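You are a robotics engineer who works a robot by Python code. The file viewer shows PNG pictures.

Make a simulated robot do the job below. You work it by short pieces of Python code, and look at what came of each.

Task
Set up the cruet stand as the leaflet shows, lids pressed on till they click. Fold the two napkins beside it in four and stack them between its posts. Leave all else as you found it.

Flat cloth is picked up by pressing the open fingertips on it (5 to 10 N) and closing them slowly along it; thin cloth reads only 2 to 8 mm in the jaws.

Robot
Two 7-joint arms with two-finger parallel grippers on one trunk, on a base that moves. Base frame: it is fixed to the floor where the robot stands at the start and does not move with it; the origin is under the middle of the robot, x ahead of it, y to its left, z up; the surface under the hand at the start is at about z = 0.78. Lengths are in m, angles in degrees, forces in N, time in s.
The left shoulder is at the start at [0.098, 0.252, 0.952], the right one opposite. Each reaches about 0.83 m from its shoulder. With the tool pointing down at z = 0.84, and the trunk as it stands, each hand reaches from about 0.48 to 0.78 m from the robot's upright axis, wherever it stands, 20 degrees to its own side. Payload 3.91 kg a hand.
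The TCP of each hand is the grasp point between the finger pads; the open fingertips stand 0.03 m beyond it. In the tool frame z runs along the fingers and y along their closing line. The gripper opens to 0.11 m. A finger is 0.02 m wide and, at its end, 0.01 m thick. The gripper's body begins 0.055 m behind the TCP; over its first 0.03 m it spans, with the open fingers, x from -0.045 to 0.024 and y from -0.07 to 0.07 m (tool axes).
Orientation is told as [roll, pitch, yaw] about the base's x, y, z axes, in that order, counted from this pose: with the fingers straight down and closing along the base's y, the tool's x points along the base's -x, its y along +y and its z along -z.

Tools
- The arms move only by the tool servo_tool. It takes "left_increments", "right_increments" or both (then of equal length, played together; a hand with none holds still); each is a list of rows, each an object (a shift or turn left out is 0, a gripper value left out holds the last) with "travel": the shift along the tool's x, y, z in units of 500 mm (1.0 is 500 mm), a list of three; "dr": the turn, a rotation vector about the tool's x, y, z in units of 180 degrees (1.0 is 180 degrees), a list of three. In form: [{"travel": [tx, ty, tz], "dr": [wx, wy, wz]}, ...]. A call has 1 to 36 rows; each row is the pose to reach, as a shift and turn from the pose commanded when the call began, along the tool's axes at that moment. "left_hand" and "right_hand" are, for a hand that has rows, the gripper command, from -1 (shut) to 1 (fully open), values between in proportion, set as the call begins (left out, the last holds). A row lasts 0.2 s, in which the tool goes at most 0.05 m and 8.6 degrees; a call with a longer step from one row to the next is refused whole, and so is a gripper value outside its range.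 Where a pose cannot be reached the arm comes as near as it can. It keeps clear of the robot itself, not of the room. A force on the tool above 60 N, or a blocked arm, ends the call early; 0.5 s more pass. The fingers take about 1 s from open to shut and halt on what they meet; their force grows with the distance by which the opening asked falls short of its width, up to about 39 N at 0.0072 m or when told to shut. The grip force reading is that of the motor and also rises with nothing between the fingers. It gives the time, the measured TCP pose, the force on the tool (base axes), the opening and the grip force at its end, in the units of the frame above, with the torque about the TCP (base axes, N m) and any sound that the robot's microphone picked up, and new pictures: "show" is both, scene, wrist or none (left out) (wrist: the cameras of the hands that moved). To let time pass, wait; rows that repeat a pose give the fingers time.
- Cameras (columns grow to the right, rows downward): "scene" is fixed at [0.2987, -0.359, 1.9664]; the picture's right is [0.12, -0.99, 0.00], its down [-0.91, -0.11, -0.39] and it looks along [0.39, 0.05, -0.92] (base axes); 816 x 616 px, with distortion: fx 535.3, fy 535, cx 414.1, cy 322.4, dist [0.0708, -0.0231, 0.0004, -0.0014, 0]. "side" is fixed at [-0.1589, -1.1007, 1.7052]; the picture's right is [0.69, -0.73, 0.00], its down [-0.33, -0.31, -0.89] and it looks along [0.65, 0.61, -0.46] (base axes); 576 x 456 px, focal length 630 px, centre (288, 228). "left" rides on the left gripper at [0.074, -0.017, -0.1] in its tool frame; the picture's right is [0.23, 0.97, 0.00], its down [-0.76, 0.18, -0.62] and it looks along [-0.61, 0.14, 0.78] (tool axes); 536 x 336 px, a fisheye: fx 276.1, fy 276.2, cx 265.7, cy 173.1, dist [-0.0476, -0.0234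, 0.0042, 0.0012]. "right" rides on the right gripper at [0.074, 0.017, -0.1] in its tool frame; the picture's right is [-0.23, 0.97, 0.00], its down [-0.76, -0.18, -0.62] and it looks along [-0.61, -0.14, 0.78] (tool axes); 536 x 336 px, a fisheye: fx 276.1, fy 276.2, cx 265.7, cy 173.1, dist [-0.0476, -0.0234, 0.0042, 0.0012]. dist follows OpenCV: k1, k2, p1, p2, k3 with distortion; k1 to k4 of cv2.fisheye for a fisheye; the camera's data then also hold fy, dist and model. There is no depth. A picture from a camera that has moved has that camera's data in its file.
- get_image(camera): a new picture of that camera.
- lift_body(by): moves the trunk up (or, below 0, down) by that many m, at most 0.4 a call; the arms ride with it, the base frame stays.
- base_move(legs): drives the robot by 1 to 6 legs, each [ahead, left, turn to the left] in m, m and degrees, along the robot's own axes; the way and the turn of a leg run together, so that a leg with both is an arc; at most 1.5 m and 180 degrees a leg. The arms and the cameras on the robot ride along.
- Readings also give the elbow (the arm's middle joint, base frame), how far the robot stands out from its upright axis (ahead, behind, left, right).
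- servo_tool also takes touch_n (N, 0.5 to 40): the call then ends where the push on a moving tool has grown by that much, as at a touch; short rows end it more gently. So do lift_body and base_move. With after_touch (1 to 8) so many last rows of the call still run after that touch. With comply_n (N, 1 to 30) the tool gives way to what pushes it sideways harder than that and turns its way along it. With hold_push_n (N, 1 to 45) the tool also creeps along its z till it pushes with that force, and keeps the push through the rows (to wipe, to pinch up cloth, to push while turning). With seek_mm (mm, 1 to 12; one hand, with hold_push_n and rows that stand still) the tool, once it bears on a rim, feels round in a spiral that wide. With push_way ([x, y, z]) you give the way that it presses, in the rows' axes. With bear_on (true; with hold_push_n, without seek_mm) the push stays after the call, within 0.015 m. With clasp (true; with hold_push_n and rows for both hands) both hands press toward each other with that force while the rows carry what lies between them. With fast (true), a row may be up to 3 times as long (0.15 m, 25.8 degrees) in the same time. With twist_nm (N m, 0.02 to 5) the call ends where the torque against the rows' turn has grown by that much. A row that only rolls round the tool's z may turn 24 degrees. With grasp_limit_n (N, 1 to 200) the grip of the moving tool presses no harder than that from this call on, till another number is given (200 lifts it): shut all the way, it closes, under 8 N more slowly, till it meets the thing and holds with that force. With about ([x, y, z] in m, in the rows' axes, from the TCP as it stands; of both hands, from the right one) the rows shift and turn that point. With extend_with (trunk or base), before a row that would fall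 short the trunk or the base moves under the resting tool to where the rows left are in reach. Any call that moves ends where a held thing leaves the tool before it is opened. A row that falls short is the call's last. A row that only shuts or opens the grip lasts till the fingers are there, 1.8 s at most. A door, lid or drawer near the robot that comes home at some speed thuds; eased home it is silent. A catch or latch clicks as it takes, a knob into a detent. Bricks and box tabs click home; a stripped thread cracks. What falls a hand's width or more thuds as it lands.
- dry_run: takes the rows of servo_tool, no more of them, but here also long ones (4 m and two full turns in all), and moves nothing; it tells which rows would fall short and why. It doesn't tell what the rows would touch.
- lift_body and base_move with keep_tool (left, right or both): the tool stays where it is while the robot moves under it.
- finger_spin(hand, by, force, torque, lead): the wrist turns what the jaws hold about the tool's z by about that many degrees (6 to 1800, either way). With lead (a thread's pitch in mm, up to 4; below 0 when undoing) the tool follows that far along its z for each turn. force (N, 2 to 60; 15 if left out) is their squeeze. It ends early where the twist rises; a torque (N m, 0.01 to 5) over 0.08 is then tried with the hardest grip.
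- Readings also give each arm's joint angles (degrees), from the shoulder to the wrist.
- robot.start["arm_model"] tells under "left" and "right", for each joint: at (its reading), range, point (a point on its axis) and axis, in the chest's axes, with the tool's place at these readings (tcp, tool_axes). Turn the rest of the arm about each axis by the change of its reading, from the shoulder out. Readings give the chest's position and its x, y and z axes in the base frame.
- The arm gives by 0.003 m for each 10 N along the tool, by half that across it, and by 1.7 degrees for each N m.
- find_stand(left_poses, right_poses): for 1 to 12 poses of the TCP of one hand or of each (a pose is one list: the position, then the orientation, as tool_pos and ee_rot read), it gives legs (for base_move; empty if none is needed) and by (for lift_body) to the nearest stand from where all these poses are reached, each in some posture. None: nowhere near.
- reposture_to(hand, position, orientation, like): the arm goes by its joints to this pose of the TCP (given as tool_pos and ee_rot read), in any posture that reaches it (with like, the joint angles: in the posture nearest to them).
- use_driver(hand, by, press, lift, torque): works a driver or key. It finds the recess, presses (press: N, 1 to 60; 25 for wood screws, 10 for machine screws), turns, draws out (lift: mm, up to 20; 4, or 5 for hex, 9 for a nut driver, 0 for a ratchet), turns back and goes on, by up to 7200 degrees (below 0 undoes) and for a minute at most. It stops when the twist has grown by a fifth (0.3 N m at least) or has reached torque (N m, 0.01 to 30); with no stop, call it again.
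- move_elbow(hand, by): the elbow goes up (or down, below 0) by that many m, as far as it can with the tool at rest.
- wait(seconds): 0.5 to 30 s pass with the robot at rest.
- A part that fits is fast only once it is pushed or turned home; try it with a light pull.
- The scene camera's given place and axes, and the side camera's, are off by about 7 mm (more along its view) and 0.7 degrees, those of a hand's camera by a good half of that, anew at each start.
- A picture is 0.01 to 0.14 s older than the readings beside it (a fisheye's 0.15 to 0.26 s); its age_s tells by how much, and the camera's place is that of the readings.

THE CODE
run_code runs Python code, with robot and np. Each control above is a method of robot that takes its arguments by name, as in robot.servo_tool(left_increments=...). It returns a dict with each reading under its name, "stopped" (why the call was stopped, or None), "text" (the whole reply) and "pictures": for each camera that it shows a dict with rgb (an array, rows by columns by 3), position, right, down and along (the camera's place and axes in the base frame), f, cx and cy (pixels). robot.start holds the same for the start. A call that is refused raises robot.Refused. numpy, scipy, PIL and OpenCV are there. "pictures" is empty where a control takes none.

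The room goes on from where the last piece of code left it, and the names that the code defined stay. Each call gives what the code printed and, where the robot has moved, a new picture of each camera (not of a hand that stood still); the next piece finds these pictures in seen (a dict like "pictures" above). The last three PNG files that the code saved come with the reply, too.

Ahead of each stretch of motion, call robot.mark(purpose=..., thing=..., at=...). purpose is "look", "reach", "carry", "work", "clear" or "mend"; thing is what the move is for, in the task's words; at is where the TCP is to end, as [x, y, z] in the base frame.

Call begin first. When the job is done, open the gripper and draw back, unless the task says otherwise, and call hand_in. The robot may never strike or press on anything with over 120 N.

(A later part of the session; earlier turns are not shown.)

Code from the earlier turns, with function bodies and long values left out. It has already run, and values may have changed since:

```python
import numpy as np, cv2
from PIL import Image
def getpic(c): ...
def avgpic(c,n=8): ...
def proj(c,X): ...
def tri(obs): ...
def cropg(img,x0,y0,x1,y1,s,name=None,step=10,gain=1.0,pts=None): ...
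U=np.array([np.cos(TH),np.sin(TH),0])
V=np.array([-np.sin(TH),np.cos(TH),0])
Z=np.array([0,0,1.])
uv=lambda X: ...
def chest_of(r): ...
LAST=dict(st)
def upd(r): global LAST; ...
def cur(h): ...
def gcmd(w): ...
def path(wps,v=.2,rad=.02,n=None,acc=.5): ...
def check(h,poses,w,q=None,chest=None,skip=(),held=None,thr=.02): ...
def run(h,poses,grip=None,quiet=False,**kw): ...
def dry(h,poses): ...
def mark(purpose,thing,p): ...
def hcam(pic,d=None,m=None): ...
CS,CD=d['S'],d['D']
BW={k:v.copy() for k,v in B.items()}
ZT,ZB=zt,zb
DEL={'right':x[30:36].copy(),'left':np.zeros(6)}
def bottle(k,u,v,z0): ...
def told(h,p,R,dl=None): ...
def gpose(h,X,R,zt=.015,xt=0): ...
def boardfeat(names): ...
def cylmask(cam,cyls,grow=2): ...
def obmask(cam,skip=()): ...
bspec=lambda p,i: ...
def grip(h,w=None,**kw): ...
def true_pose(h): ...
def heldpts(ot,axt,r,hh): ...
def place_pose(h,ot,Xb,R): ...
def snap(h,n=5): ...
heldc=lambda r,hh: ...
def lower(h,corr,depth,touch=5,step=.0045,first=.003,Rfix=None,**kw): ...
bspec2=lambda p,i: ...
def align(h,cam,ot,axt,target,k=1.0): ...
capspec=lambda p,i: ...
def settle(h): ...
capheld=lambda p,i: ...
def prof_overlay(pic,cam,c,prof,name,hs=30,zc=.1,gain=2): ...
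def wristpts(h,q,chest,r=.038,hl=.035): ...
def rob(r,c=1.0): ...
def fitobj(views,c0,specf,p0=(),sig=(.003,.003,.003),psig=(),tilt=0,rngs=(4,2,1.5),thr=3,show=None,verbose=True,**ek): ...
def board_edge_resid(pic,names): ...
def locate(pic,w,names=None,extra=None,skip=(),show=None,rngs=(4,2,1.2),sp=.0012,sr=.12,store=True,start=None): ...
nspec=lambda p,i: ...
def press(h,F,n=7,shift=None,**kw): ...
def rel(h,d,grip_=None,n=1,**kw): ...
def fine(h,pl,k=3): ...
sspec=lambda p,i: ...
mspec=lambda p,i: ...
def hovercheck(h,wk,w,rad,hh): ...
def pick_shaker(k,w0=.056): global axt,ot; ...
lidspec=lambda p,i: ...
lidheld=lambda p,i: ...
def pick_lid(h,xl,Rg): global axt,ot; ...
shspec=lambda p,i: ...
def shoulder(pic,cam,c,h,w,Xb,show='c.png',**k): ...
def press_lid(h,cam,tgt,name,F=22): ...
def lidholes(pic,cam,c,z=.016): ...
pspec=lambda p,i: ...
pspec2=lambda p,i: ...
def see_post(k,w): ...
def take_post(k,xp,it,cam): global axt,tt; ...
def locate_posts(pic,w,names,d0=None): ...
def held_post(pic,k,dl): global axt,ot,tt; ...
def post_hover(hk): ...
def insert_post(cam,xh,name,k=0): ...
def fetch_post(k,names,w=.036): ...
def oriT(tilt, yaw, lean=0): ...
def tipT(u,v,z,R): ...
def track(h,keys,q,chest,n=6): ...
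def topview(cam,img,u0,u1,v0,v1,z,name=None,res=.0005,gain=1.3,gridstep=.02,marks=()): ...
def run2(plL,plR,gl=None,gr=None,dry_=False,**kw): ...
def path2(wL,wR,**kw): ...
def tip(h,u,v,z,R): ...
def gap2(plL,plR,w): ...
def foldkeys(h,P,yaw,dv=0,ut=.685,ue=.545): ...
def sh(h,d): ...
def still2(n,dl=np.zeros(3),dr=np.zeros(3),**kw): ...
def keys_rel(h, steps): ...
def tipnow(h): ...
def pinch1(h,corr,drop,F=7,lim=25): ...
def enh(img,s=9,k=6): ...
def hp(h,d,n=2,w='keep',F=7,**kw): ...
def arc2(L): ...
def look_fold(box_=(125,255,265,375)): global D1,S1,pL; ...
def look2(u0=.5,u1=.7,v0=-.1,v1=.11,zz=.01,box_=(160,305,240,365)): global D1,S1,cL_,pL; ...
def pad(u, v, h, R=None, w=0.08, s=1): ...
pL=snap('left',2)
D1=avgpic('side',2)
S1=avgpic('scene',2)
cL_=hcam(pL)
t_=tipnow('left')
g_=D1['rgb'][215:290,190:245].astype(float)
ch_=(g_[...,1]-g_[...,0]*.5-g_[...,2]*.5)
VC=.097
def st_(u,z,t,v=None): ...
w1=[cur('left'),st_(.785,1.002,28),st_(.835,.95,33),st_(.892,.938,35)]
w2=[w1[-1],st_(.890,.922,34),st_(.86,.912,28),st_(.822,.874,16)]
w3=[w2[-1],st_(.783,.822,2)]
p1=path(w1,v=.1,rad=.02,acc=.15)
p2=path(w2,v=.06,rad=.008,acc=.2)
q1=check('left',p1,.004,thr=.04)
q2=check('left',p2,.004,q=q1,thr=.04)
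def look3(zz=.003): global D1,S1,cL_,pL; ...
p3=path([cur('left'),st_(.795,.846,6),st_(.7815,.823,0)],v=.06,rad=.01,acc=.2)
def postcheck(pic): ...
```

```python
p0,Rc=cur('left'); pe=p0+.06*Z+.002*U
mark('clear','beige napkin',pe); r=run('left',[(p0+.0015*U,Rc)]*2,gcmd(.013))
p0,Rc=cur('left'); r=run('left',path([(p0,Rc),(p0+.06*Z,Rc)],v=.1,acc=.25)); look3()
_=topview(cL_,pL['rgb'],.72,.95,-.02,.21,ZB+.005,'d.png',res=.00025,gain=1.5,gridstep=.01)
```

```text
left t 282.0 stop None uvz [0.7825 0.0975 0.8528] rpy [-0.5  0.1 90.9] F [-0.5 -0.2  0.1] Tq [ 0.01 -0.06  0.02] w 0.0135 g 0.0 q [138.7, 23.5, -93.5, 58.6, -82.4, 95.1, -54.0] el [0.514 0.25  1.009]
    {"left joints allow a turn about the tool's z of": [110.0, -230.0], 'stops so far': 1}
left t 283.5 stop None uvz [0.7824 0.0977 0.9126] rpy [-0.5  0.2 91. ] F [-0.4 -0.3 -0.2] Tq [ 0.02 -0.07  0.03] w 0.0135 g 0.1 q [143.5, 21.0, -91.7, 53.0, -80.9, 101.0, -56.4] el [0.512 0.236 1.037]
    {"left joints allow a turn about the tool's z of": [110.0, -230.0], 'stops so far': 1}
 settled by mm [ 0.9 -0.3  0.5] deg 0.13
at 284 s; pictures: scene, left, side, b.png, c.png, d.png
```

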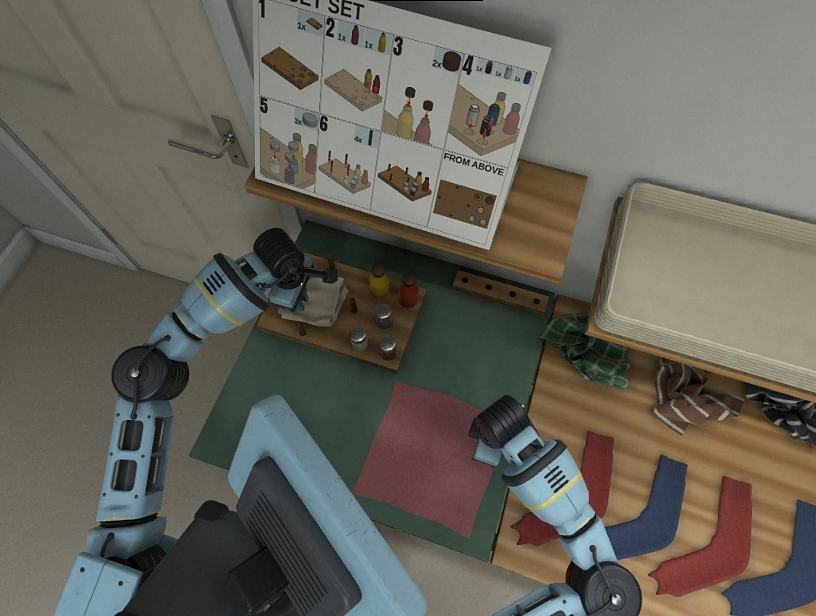

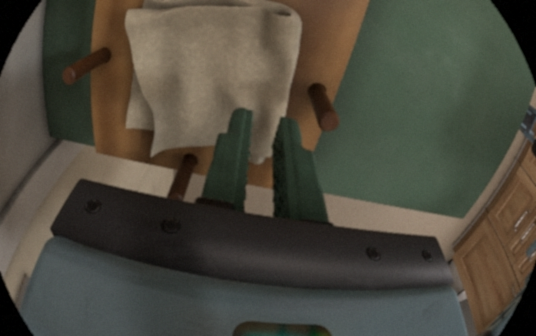

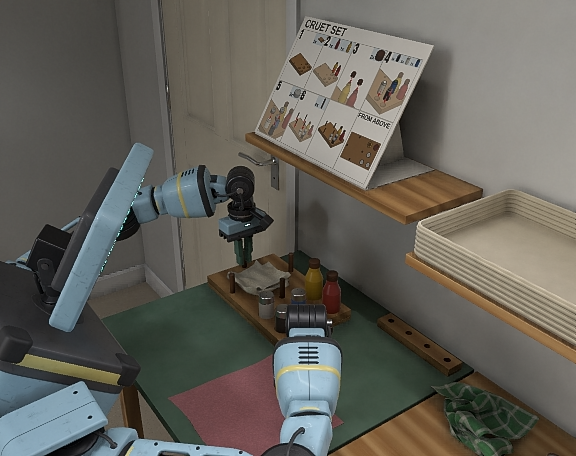

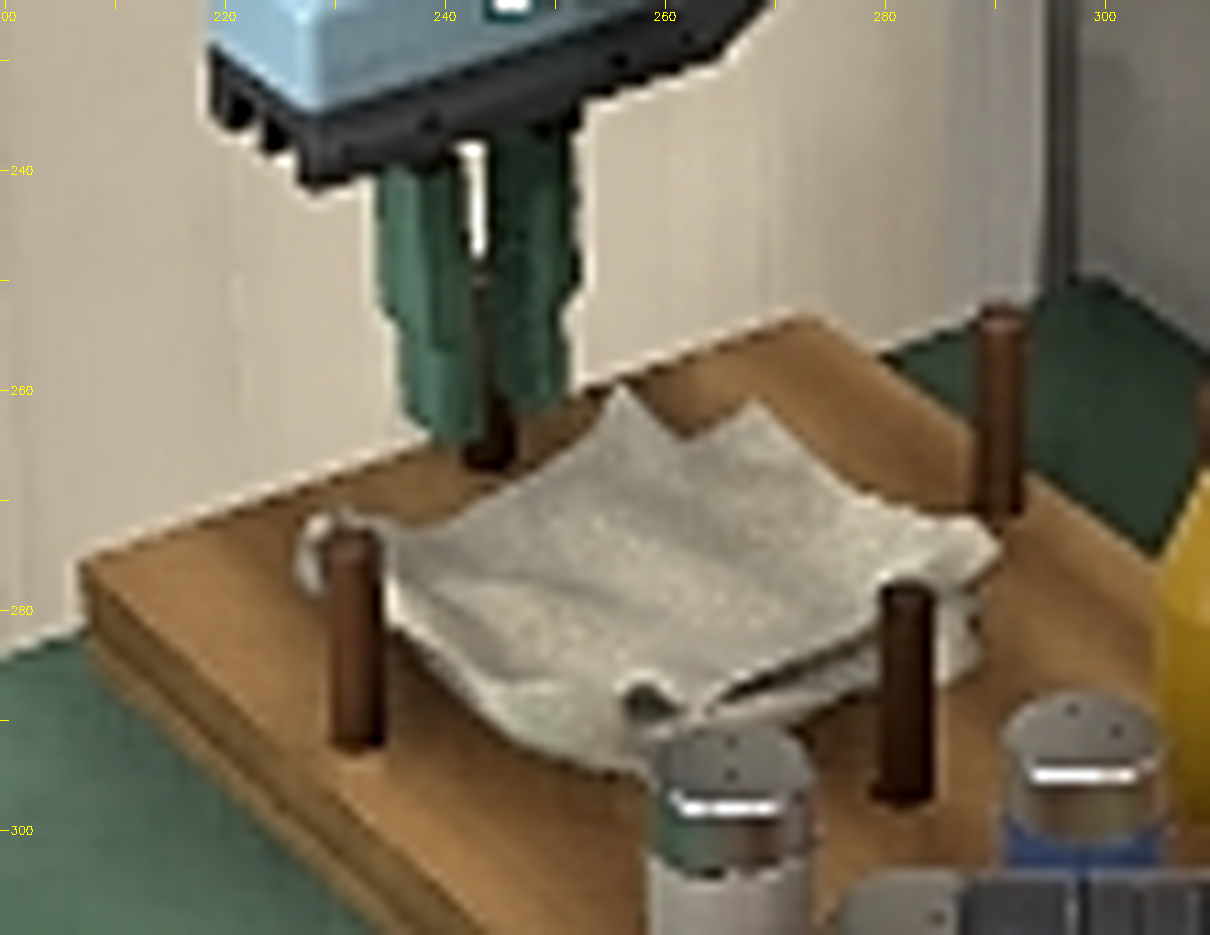

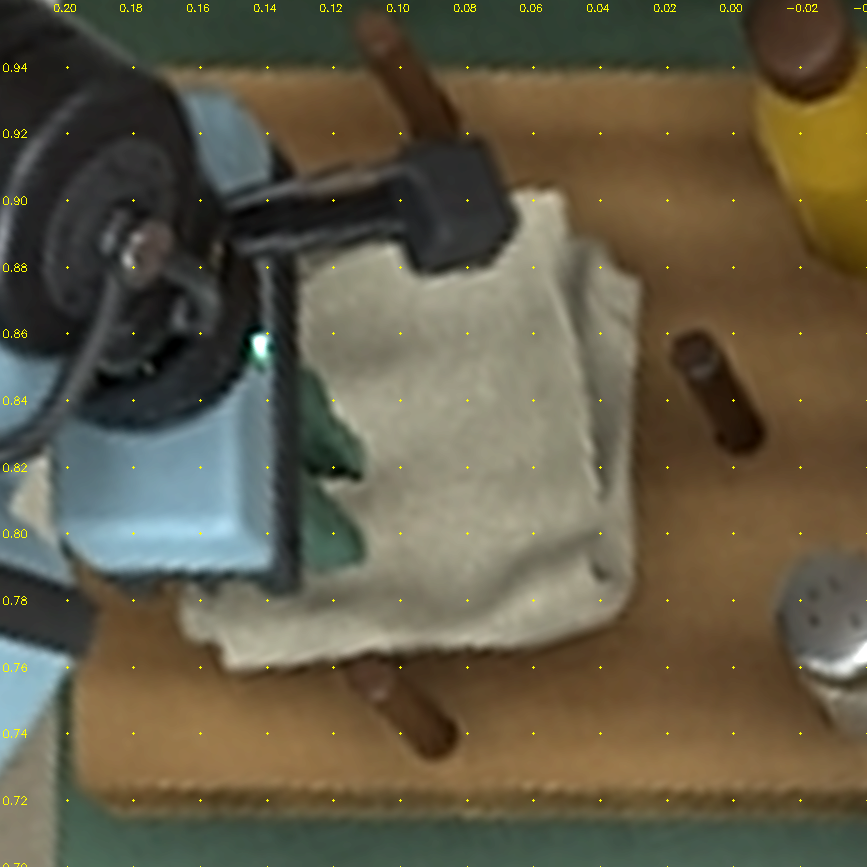

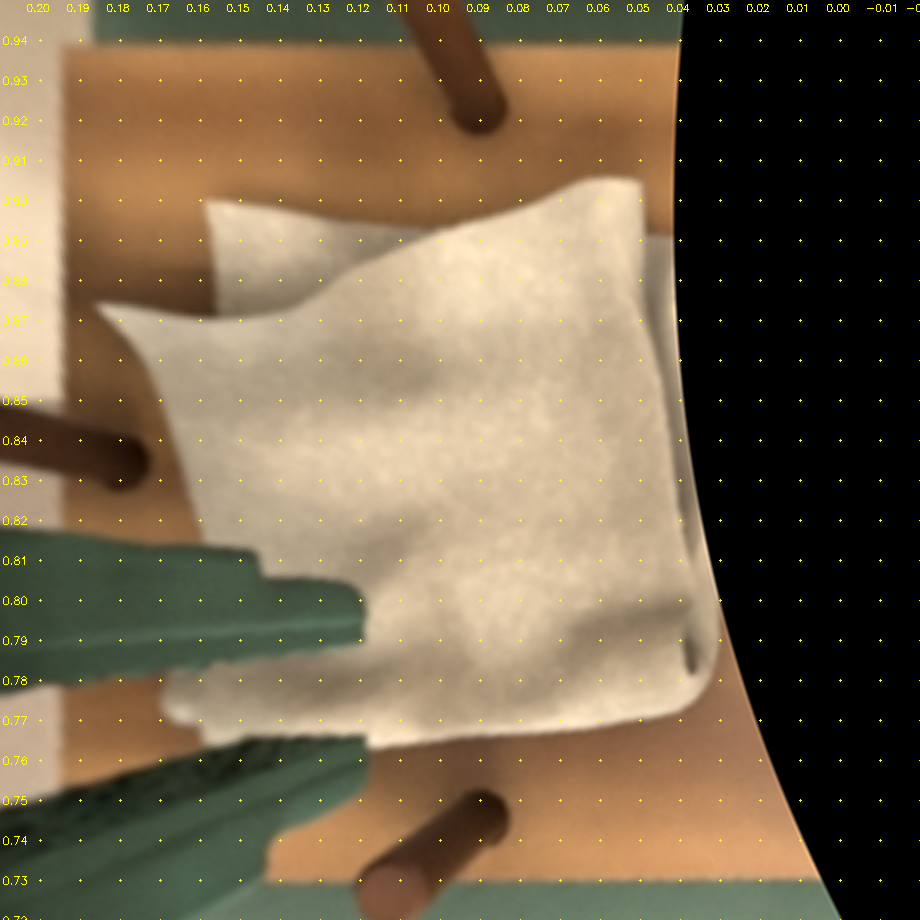

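```python
PKL=(.5785,-.177); PKR=(.5722,-.377); R90=oriT(0,88.6)
hL=tip('left',*PKL,ZT+.006,R90); hR=tip('right',*PKR,ZT+.006,R90)
p0,Rc=cur('left')
wL=[(p0,Rc),tip('left',.70,.06,.895,oriT(0,90)),(hL[0]+.045*Z+.01*U+.02*V,R90),hL]
wR=[cur('right'),(hR[0]+.02*Z,R90),hR]
plL,plR=path2(wL,wR,v=.2,rad=.03,acc=.3)
print(len(plL)); qL=check('left',fine('left',plL),.05); qR=check('right',fine('right',plR),.05); gap2(plL,plR,.05); run2(plL,plR,dry_=True)
PIN={'left':np.r_[PKL,0],'right':np.r_[PKR,0],'yaw':88.6}; DV=.235
up=[(.010,.0,.05,0),(.04,.03,.13,3),(.10,DV-.04,.138,7),(.112,DV,.134,8)]
dn=[(.112,DV,.134,8),(.102,DV,.114,9),(.065,DV,.104,11),(.015,DV,.062,16),(-.036,DV,.011,21)]
off=[(-.036,DV,.011,21),(-.049,DV,.012,14),(-.059,DV,.022,8)]
fL,fR=path2([hL]+keys_rel('left',up+dn[1:]+off[1:]),[hR]+keys_rel('right',up+dn[1:]+off[1:]),v=.15,rad=.01,acc=.3)
check('left',fL,.005,q=qL); check('right',fR,.005,q=qR); print(len(fL)); run2(plL[3::4]+fL,plR[3::4]+fR,dry_=True)
for h,q in (('left',qL),('right',qR)): print([int(a[3]) for a,e in track(h,[hL if h=='left' else hR]+keys_rel(h,up+dn[1:]+off[1:]),q,chest_of(LAST))])
```

```text
14
 check n=42 ikerr 0.0001 q [139.   2. -93.  89. -79.  88.  -5.] | fing-table 0.006@41, fing-PF 0.018@0
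 check n=42 ikerr 0.0000 q [129.  59. -81. 120.  95. -98. -28.] | fing-table 0.006@41
 hands gap (np.float64(0.051), 'cam', 'body', 13)
every row is in reach
 check n=24 ikerr 0.0001 q [142.  46. -91. 134. -85.  89.  -4.] | fing-table 0.008@20
 check n=24 ikerr 0.0001 q [135.  20. -84. 123.  92. -96.  14.] | fing-table 0.008@20
24
every row is in reach
[85, 80, 88, 89, 94, 105, 123, 139, 136, 133]
[115, 105, 85, 79, 84, 96, 113, 127, 125, 122]
at 284 s; pictures: scene, side
```

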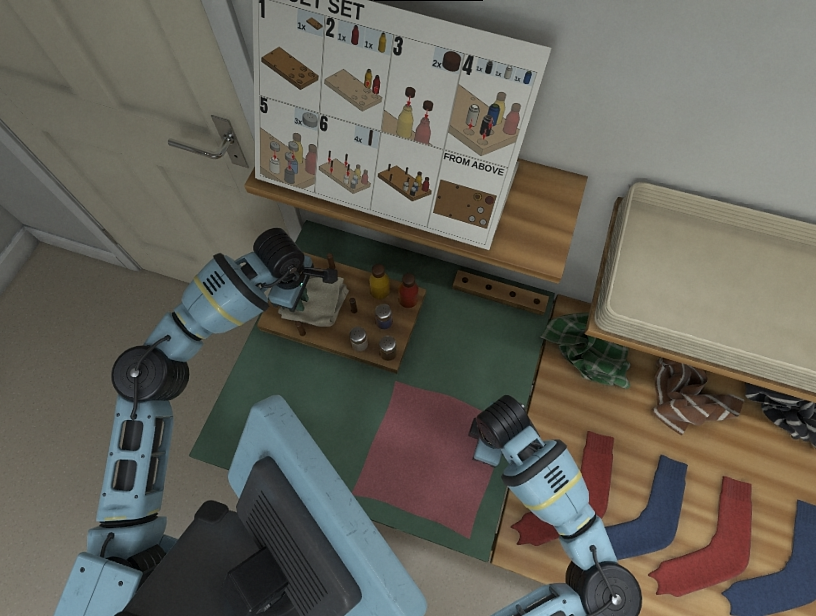

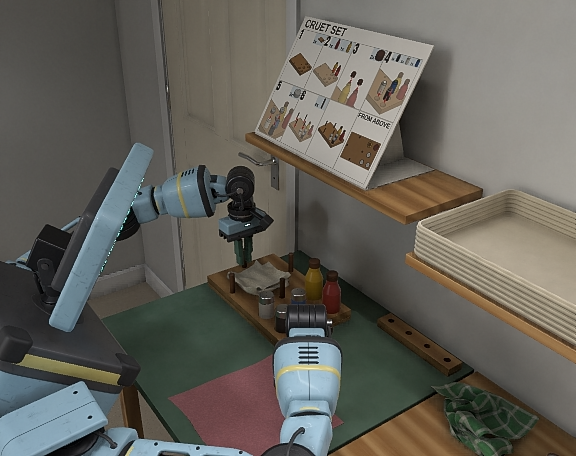

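```python
mark('reach','pink napkin',hR[0]); r=run2(plL,plR,gcmd(.05),gcmd(.05))
upd(robot.wait(seconds=.5)); pL=snap('left'); pR=snap('right')
_=topview(hcam(pL),pL['rgb'],.39,.78,-.34,-.08,ZT+.001,'a.png',gain=1.2); _=topview(hcam(pR,DEL['right']),pR['rgb'],.39,.78,-.48,-.22,ZT+.001,'b.png',gain=1.8)
S1=avgpic('scene',6); _=topview(CS,S1['rgb'],.70,.96,-.16,.22,ZB+.005,'c.png',res=.0003,gain=1.7)
```

```text
left t 287.2 stop None uvz [ 0.5765 -0.175   0.815 ] rpy [-0.2  0.1 88.5] F [0.  0.  0.4] Tq [-0.01 -0.    0.02] w 0.0505 g 0.0 q [140.8, 2.6, -94.7, 90.4, -77.8, 85.7, -4.7] el [0.529 0.13  1.021]
    {"left joints allow a turn about the tool's z of": [160.0, -190.0], "right joints allow a turn about the tool's z of": [200.0, -140.0], 'stops so far': 1}
right t 287.2 stop None uvz [ 0.5732 -0.3779  0.8154] rpy [ 0.1  0.  88.7] F [-0.2 -0.1  0.1] Tq [ 0.01 -0.04  0.  ] w 0.0502 g 0.0 q [128.2, 58.9, -79.8, 119.6, 95.0, -98.8, -27.5] el [ 0.401 -0.629  0.956]
    {"left joints allow a turn about the tool's z of": [160.0, -190.0], "right joints allow a turn about the tool's z of": [200.0, -140.0], 'stops so far': 1}
 settled by mm [ 0.6 -0.6  0.4] deg 0.15
 settled by mm [-0.6  0.2 -0.1] deg 0.13
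at 288 s; pictures: scene, right, left, side, a.png, b.png, c.png
```

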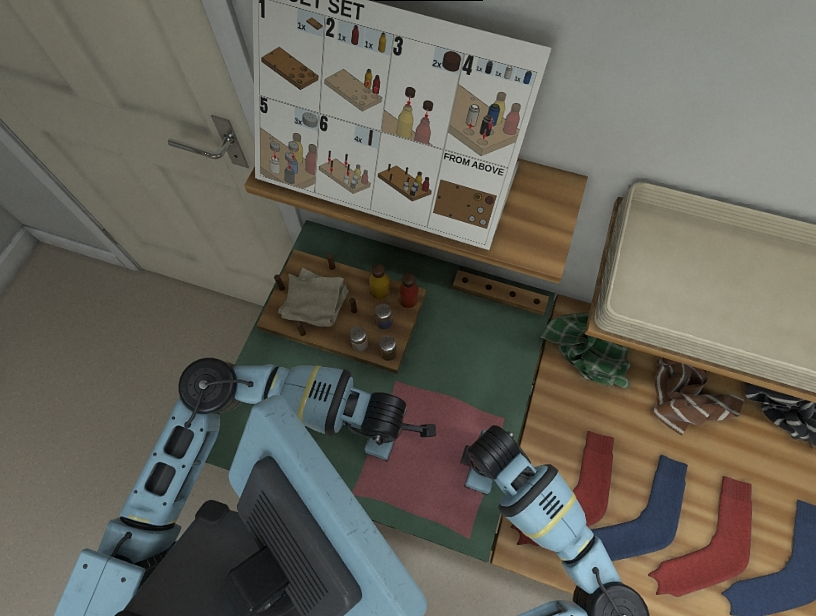

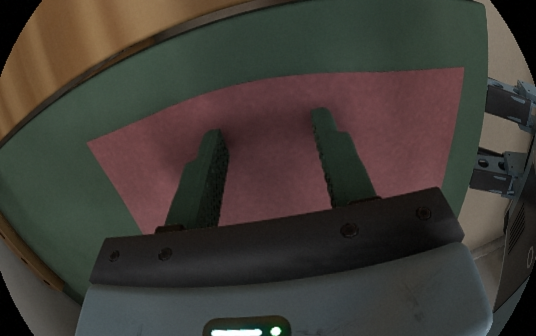

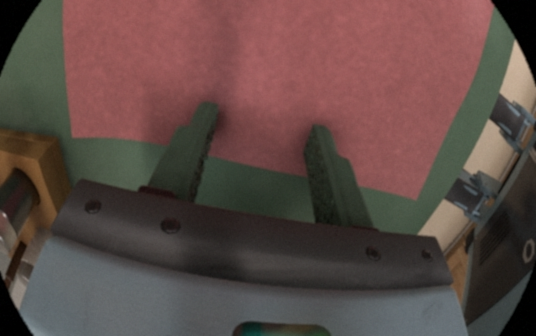

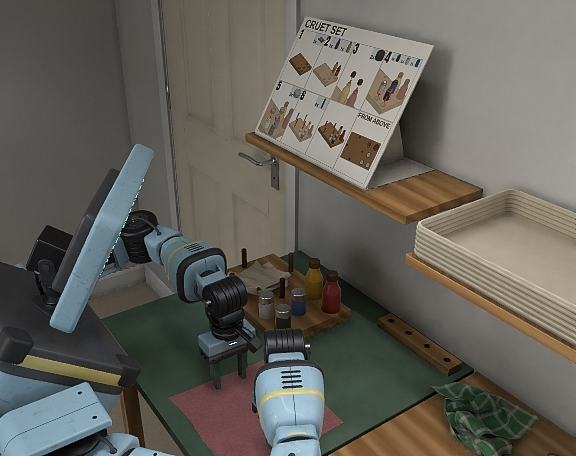

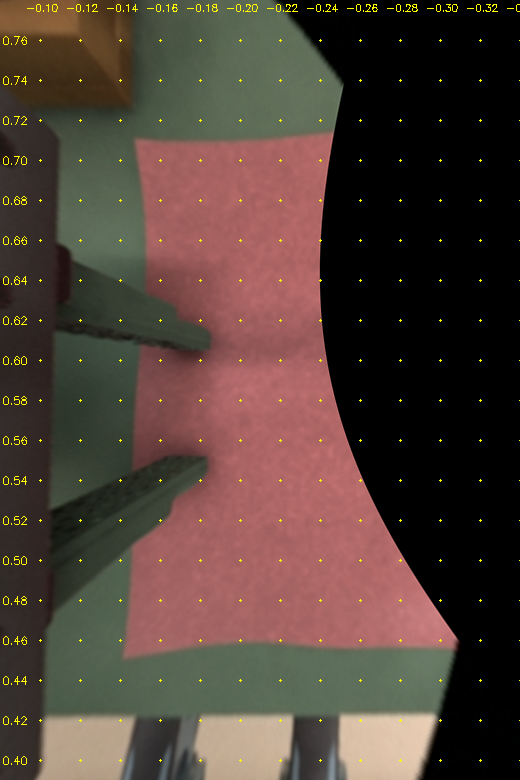

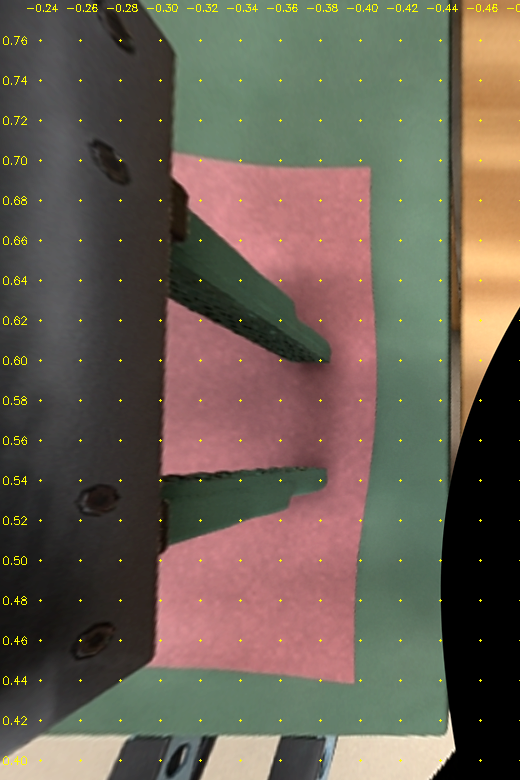

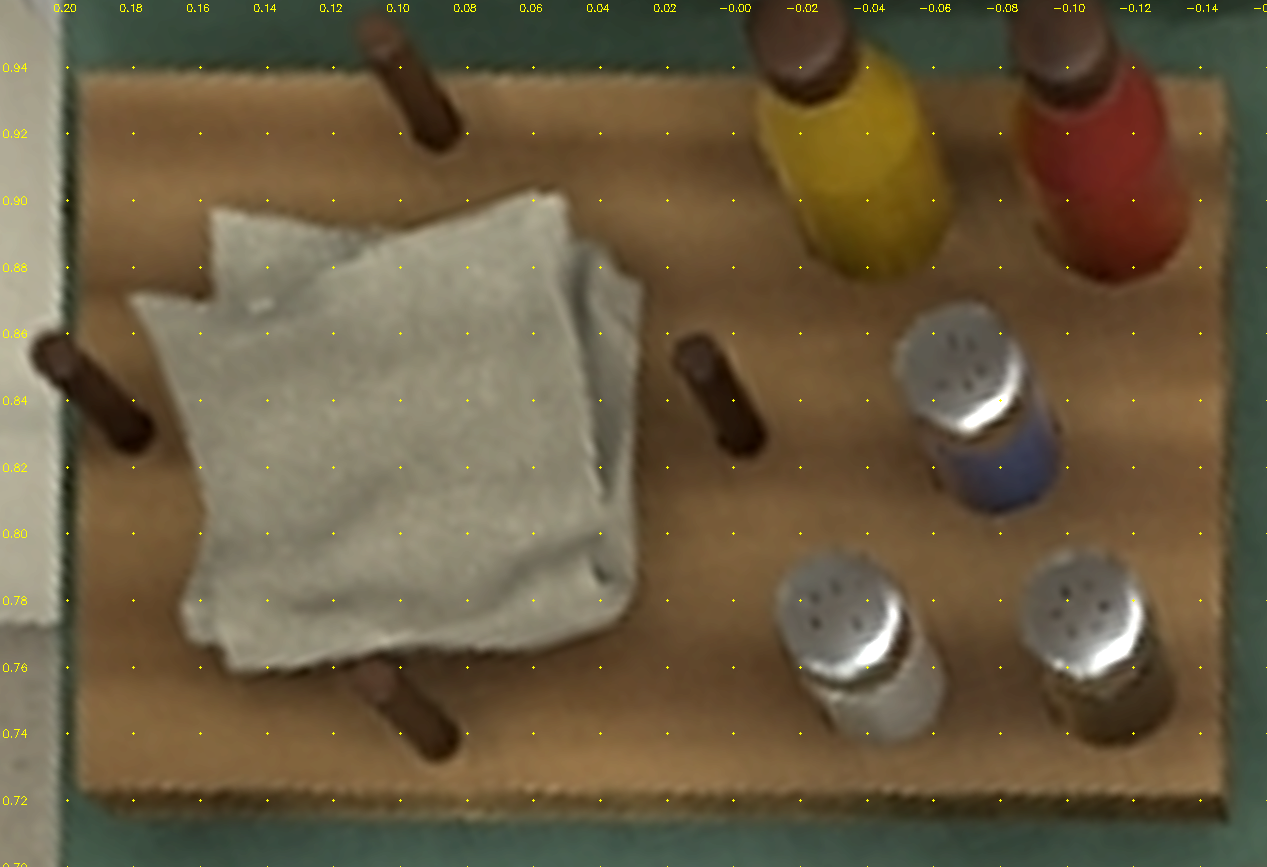

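```python
dl=-.001*Z+.004*U+.004*V; dr=-.001*Z-.002*U-.007*V
r=upd(robot.servo_tool(left_increments=[{'travel':sh('left',dl*s)} for s in (.6,1)],right_increments=[{'travel':sh('right',dr*s)} for s in (.6,1)]))
r=still2(5,hold_push_n=7)
mark('work','pink napkin',cur('right')[0])
r=still2(2,left_hand=-1,right_hand=-1,hold_push_n=7,grasp_limit_n=25)
pL=snap('left'); pR=snap('right')
_=topview(hcam(pL),pL['rgb'],.39,.78,-.34,-.08,ZT+.001,'a.png',gain=1.2); _=topview(hcam(pR,DEL['right']),pR['rgb'],.39,.78,-.48,-.22,ZT+.001,'b.png',gain=1.8)
S1=avgpic('scene',6); _=topview(CS,S1['rgb'],.39,.76,-.46,-.08,ZT+.001,'c.png')
```

```text
left t 289.7 stop None uvz [ 0.5811 -0.1711  0.8103] rpy [-0.2  0.1 88.5] F [0.7 0.  6.6] Tq [0.   0.   0.01] w 0.0505 g 0.0 q [140.2, 3.1, -95.1, 90.1, -78.3, 85.5, -5.6] el [0.53  0.133 1.017]
    {'left_mean force': [0.47, 0.04, 4.84], 'right_mean force': [0.2, -0.67, 4.53], "left joints allow a turn about the tool's z of": [160.0, -190.0], "right joints allow a turn about the tool's z of": [200.0, -140.0], 'stops so far': 1}
right t 289.7 stop None uvz [ 0.5705 -0.3856  0.8108] rpy [ 0.1  0.  88.7] F [ 0.2 -0.8  7.4] Tq [-0.08  0.03  0.02] w 0.0502 g 0.1 q [127.4, 60.3, -79.7, 120.1, 94.4, -98.4, -28.5] el [ 0.394 -0.634  0.953]
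    {'left_mean force': [0.47, 0.04, 4.84], 'right_mean force': [0.2, -0.67, 4.53], "left joints allow a turn about the tool's z of": [160.0, -190.0], "right joints allow a turn about the tool's z of": [200.0, -140.0], 'stops so far': 1}
left t 292.5 stop None uvz [ 0.5801 -0.1712  0.8103] rpy [-0.1 -0.2 88.7] F [-2.5  2.1  6.4] Tq [0.01 0.04 0.06] w 0.002 g 23.9 q [140.2, 2.9, -95.1, 90.0, -78.2, 85.8, -5.3] el [0.53  0.131 1.017]
    {'left_mean force': [-1.86, 2.25, 7.2], 'right_mean force': [1.47, 1.99, 6.54], "left joints allow a turn about the tool's z of": [160.0, -190.0], "right joints allow a turn about the tool's z of": [200.0, -140.0], 'stops so far': 1}
right t 292.5 stop None uvz [ 0.5707 -0.3835  0.8112] rpy [-0.3  0.2 88.8] F [2.  2.2 5.3] Tq [ 0.03 -0.08  0.04] w 0.002 g 24.1 q [127.3, 60.1, -79.6, 120.4, 94.1, -98.4, -28.2] el [ 0.396 -0.633  0.953]
    {'left_mean force': [-1.86, 2.25, 7.2], 'right_mean force': [1.47, 1.99, 6.54], "left joints allow a turn about the tool's z of": [160.0, -190.0], "right joints allow a turn about the tool's z of": [200.0, -140.0], 'stops so far': 1}
 settled by mm [ 1.  -0.6  0.4] deg 0.2
 settled by mm [-0.6  0.5 -0.1] deg 0.13
at 293 s; pictures: scene, right, left, side, a.png, b.png, c.png
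```

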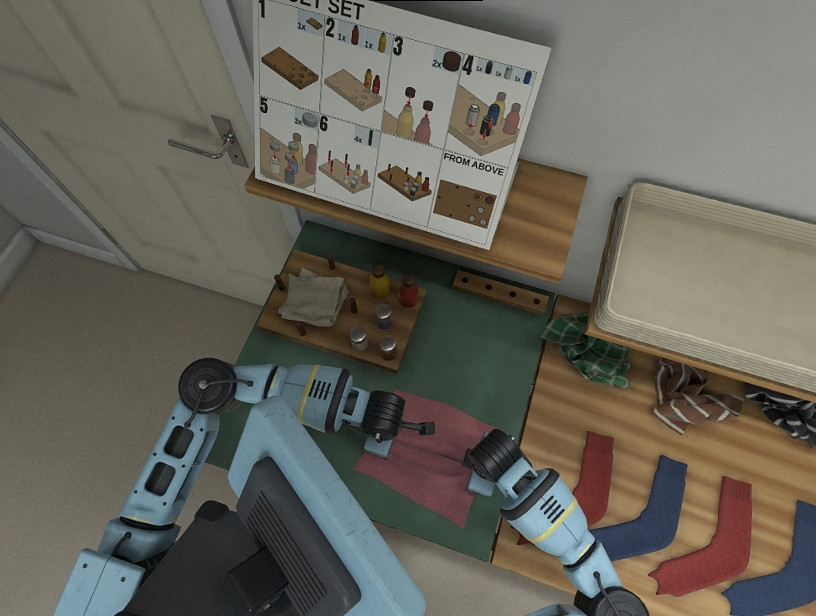

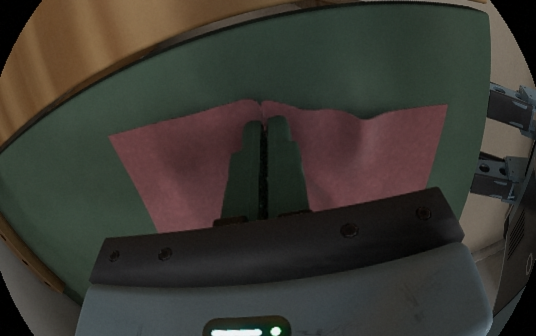

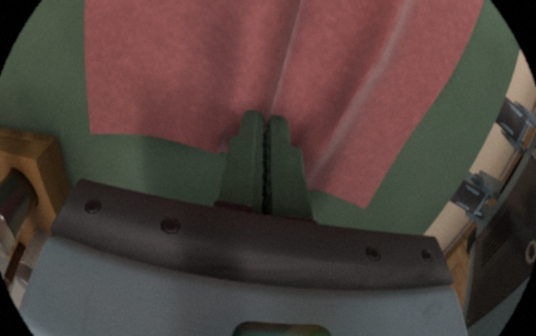

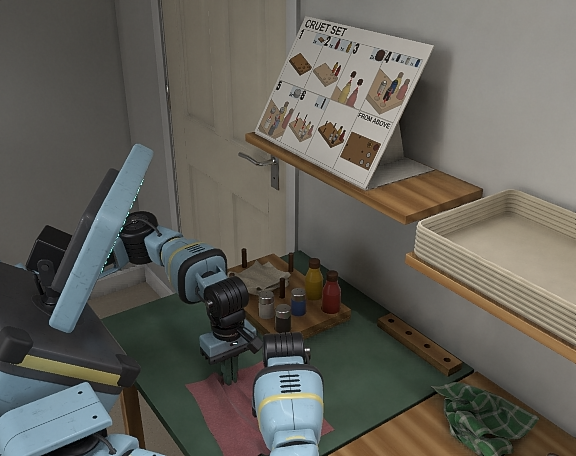

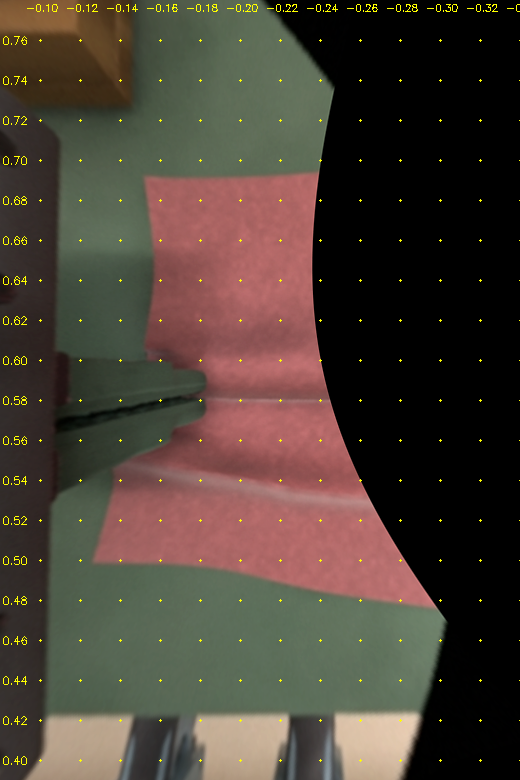

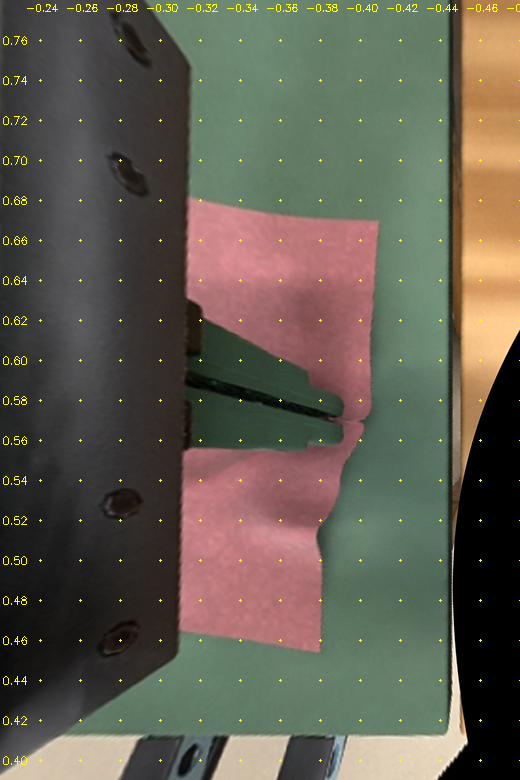

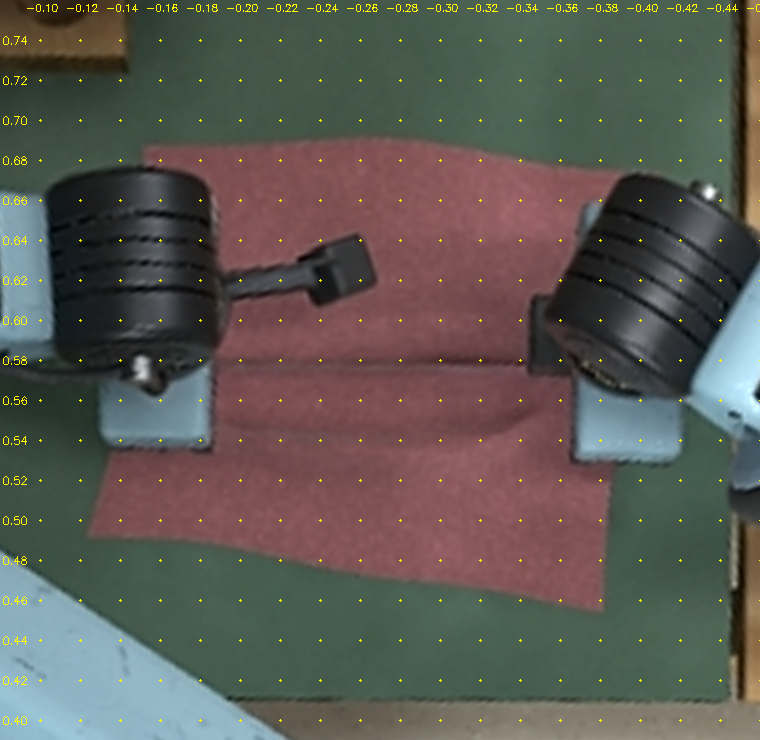

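```python
PIN={'left':tipnow('left')-[.001,-.0006,0],'right':tipnow('right')+[.0006,-.0005,0],'yaw':88.6}; print(PIN)
up=[(.010,.0,.055,0),(.04,.03,.135,3),(.10,DV-.04,.143,7),(.112,DV,.139,8)]
plL,plR=path2([cur('left')]+keys_rel('left',up),[cur('right')]+keys_rel('right',up),v=.13,rad=.03,acc=.15)
print(len(plL)); check('left',plL,.005); check('right',plR,.005); run2(plL,plR,dry_=True)
mark('work','pink napkin',plR[-1][0]); r=run2(plL,plR)
upd(robot.wait(seconds=.5)); pL=snap('left',2); pR=snap('right',2); D1=avgpic('side',2); S1=avgpic('scene',2)
_=cropg(D1['rgb'],170,240,330,400,7,'a.png',step=10,gain=1.5); _=cropg(pR['rgb'],200,20,350,230,5,'b.png',step=10,gain=2.2); _=cropg(S1['rgb'],270,320,420,420,8,'c.png',step=10,gain=1.5)
```

```text
{'left': array([ 0.5801, -0.171 ,  0.7807]), 'right': array([ 0.5703, -0.3827,  0.7811]), 'yaw': 88.6}
19
 check n=19 ikerr 0.0001 q [150.  33. -90.  88. -79.  98. -35.] | fing-table 0.004@0
 check n=19 ikerr 0.0001 q [ 143.   14.  -79.   80.   94. -104.  -22.] | fing-table 0.005@0
every row is in reach
left t 296.7 stop None uvz [0.6897 0.0643 0.9435] rpy [-7.9  0.  88. ] F [-0.1 -2.   0.1] Tq [0.03 0.01 0.03] w 0.002 g 23.9 q [149.0, 33.0, -89.6, 88.4, -79.2, 97.5, -35.9] el [0.477 0.3   1.059]
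    {"left joints allow a turn about the tool's z of": [130.0, -210.0], "right joints allow a turn about the tool's z of": [200.0, -150.0], 'stops so far': 1}
right t 296.7 stop None uvz [ 0.6802 -0.1504  0.9441] rpy [-7.6  0.  88.8] F [-0.4  1.  -0.1] Tq [ 0.08 -0.05  0.01] w 0.002 g 24.0 q [146.0, 14.7, -84.5, 79.8, 98.3, -99.8, -22.3] el [ 0.516 -0.415  1.057]
    {"left joints allow a turn about the tool's z of": [130.0, -210.0], "right joints allow a turn about the tool's z of": [200.0, -150.0], 'stops so far': 1}
 settled by mm [ 0.6 -0.6  0.2] deg 0.25
 settled by mm [-0.7  0.5 -0.1] deg 0.18
at 297 s; pictures: scene, right, left, side, a.png, b.png, c.png
```

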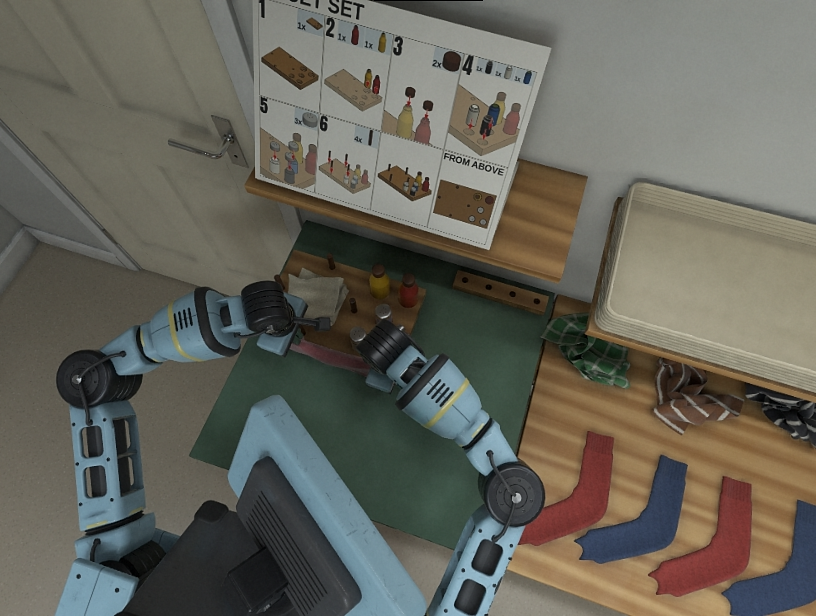

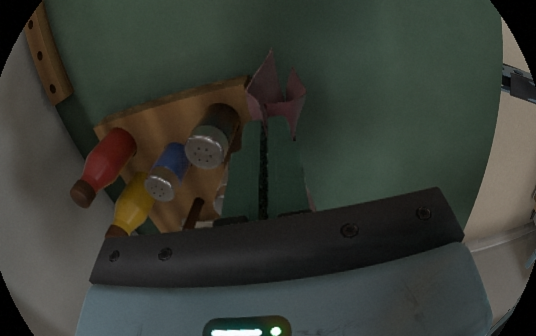

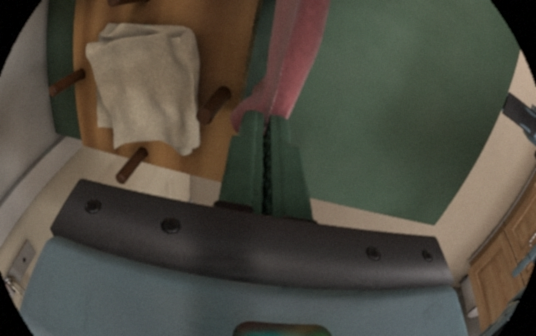

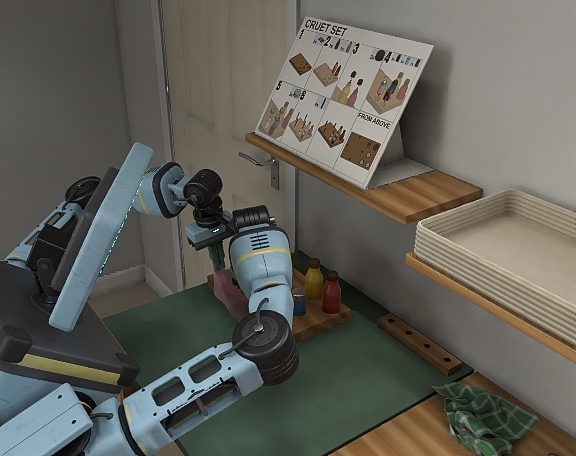

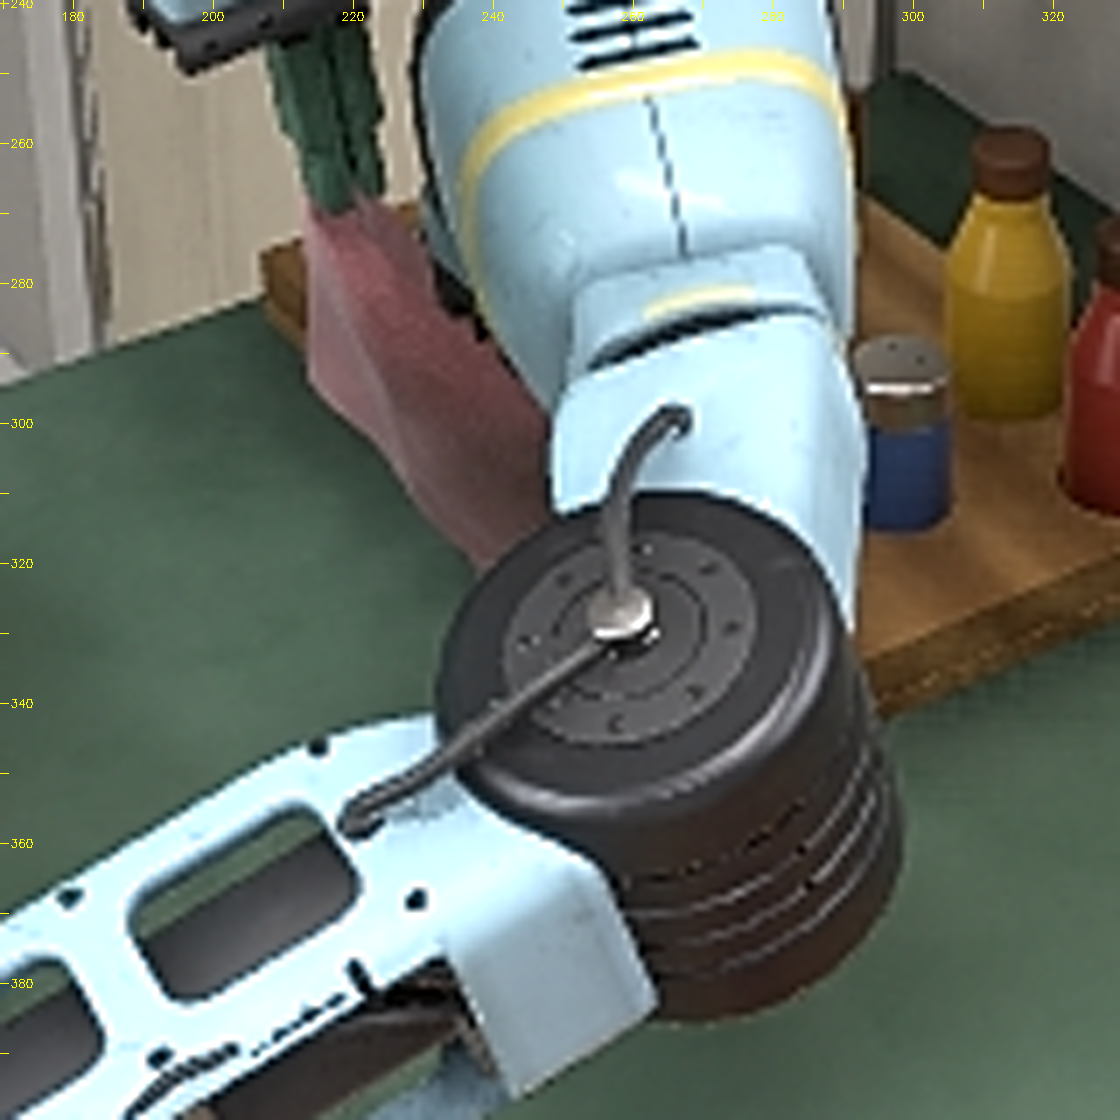

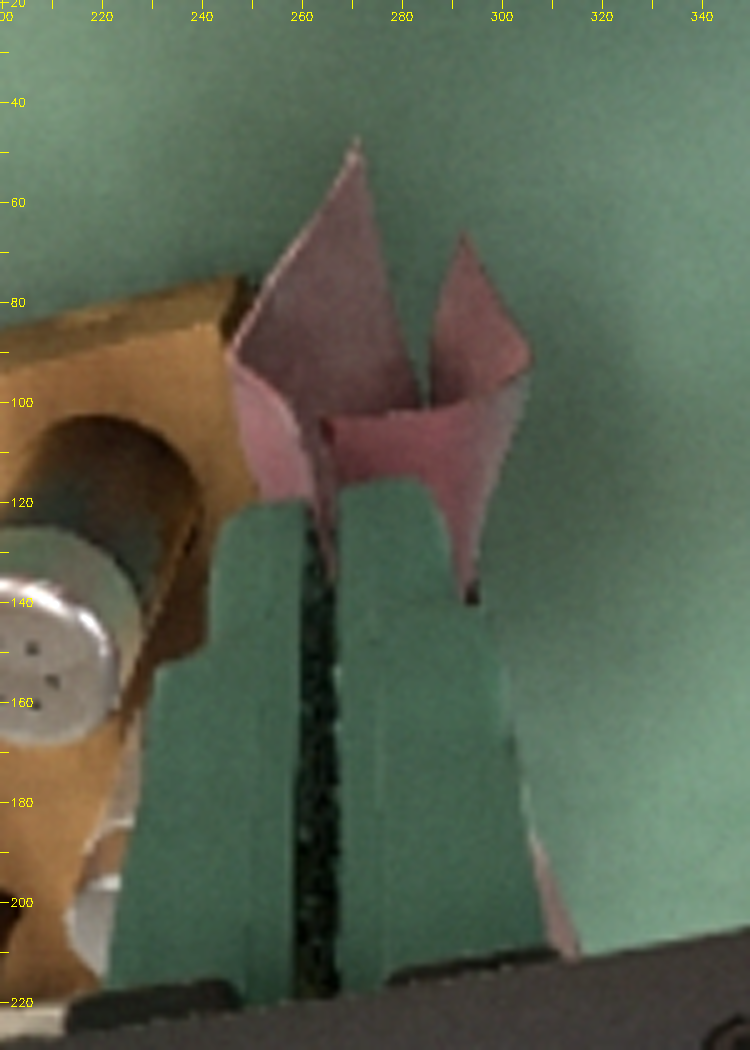

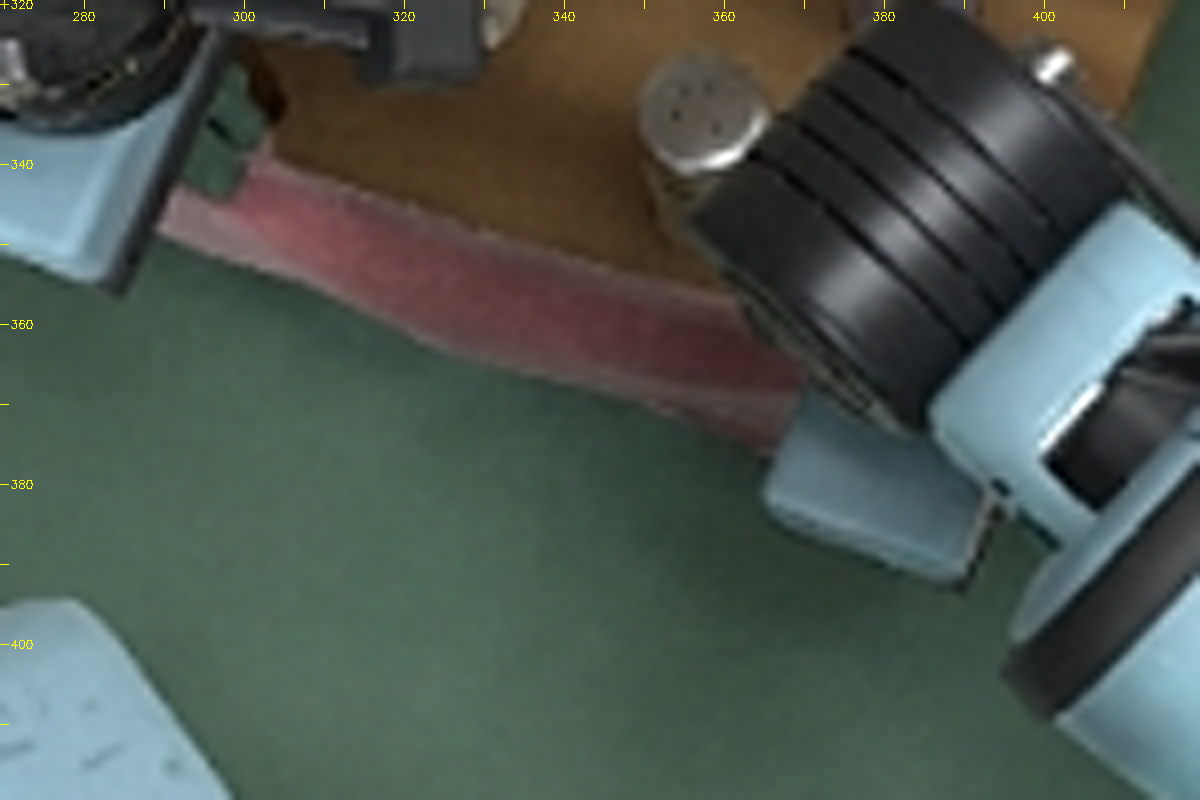

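```python
print(tipnow('left'),tipnow('right'))
PIN['left'][1]-=.0005; PIN['right'][1]+=.0005
dn=[(.104,DV,.116,9),(.066,DV,.104,11),(.012,DV,.062,16),(-.040,DV,.011,21)]
plL,plR=path2([cur('left')]+keys_rel('left',dn),[cur('right')]+keys_rel('right',dn),v=.075,rad=.012,acc=.2)
print(len(plL),uv(plL[-1][0]-plR[-1][0])); check('left',plL,.02); check('right',plR,.02); run2(plL,plR,dry_=True)
mark('work','pink napkin',plR[-1][0]); r=run2(plL,plR)
upd(robot.wait(seconds=.5)); pL=snap('left'); pR=snap('right')
_=cropg(pR['rgb'],60,0,400,230,4,'a.png',step=20,gain=2.2); _=cropg(pL['rgb'],60,0,400,230,4,'b.png',step=20,gain=1.3)
S1=avgpic('scene',6); _=topview(CS,S1['rgb'],.45,.76,-.25,.15,ZT+.001,'c.png',res=.0004,gain=1.6)
```

```text
[0.6943 0.0635 0.914 ] [ 0.6829 -0.149   0.9144]
16 [0.0092 0.2115 0.    ]
 check n=16 ikerr 0.0000 q [ 143.   48.  -96.  140. -101.   86.    2.] | fing-table 0.003@15
 check n=16 ikerr 0.0000 q [141.  21. -93. 129.  80. -91.  20.] | fing-table 0.003@15
every row is in reach
left t 301.0 stop None uvz [0.529  0.0636 0.8171] rpy [-21.2  -0.3  88.6] F [ 0.3 -0.3  0.2] Tq [-0.01  0.04  0.03] w 0.002 g 23.6 q [144.2, 47.9, -96.7, 140.6, -100.5, 85.8, 1.7] el [0.439 0.372 1.015]
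    {"left joints allow a turn about the tool's z of": [170.0, -170.0], "right joints allow a turn about the tool's z of": [160.0, -190.0], 'stops so far': 1}
right t 301.0 stop None uvz [ 0.5208 -0.1483  0.818 ] rpy [-21.   -0.2  88.8] F [-0.5  0.3 -0.2] Tq [-0.02 -0.06 -0.01] w 0.002 g 23.8 q [141.3, 20.5, -92.5, 129.0, 80.8, -90.9, 19.9] el [ 0.518 -0.448  1.022]
    {"left joints allow a turn about the tool's z of": [170.0, -170.0], "right joints allow a turn about the tool's z of": [160.0, -190.0], 'stops so far': 1}
 settled by mm [ 0.6 -0.6  0.3] deg 0.23
 settled by mm [-0.8  0.4 -0.3] deg 0.16
at 302 s; pictures: scene, right, left, side, a.png, b.png, c.png
```

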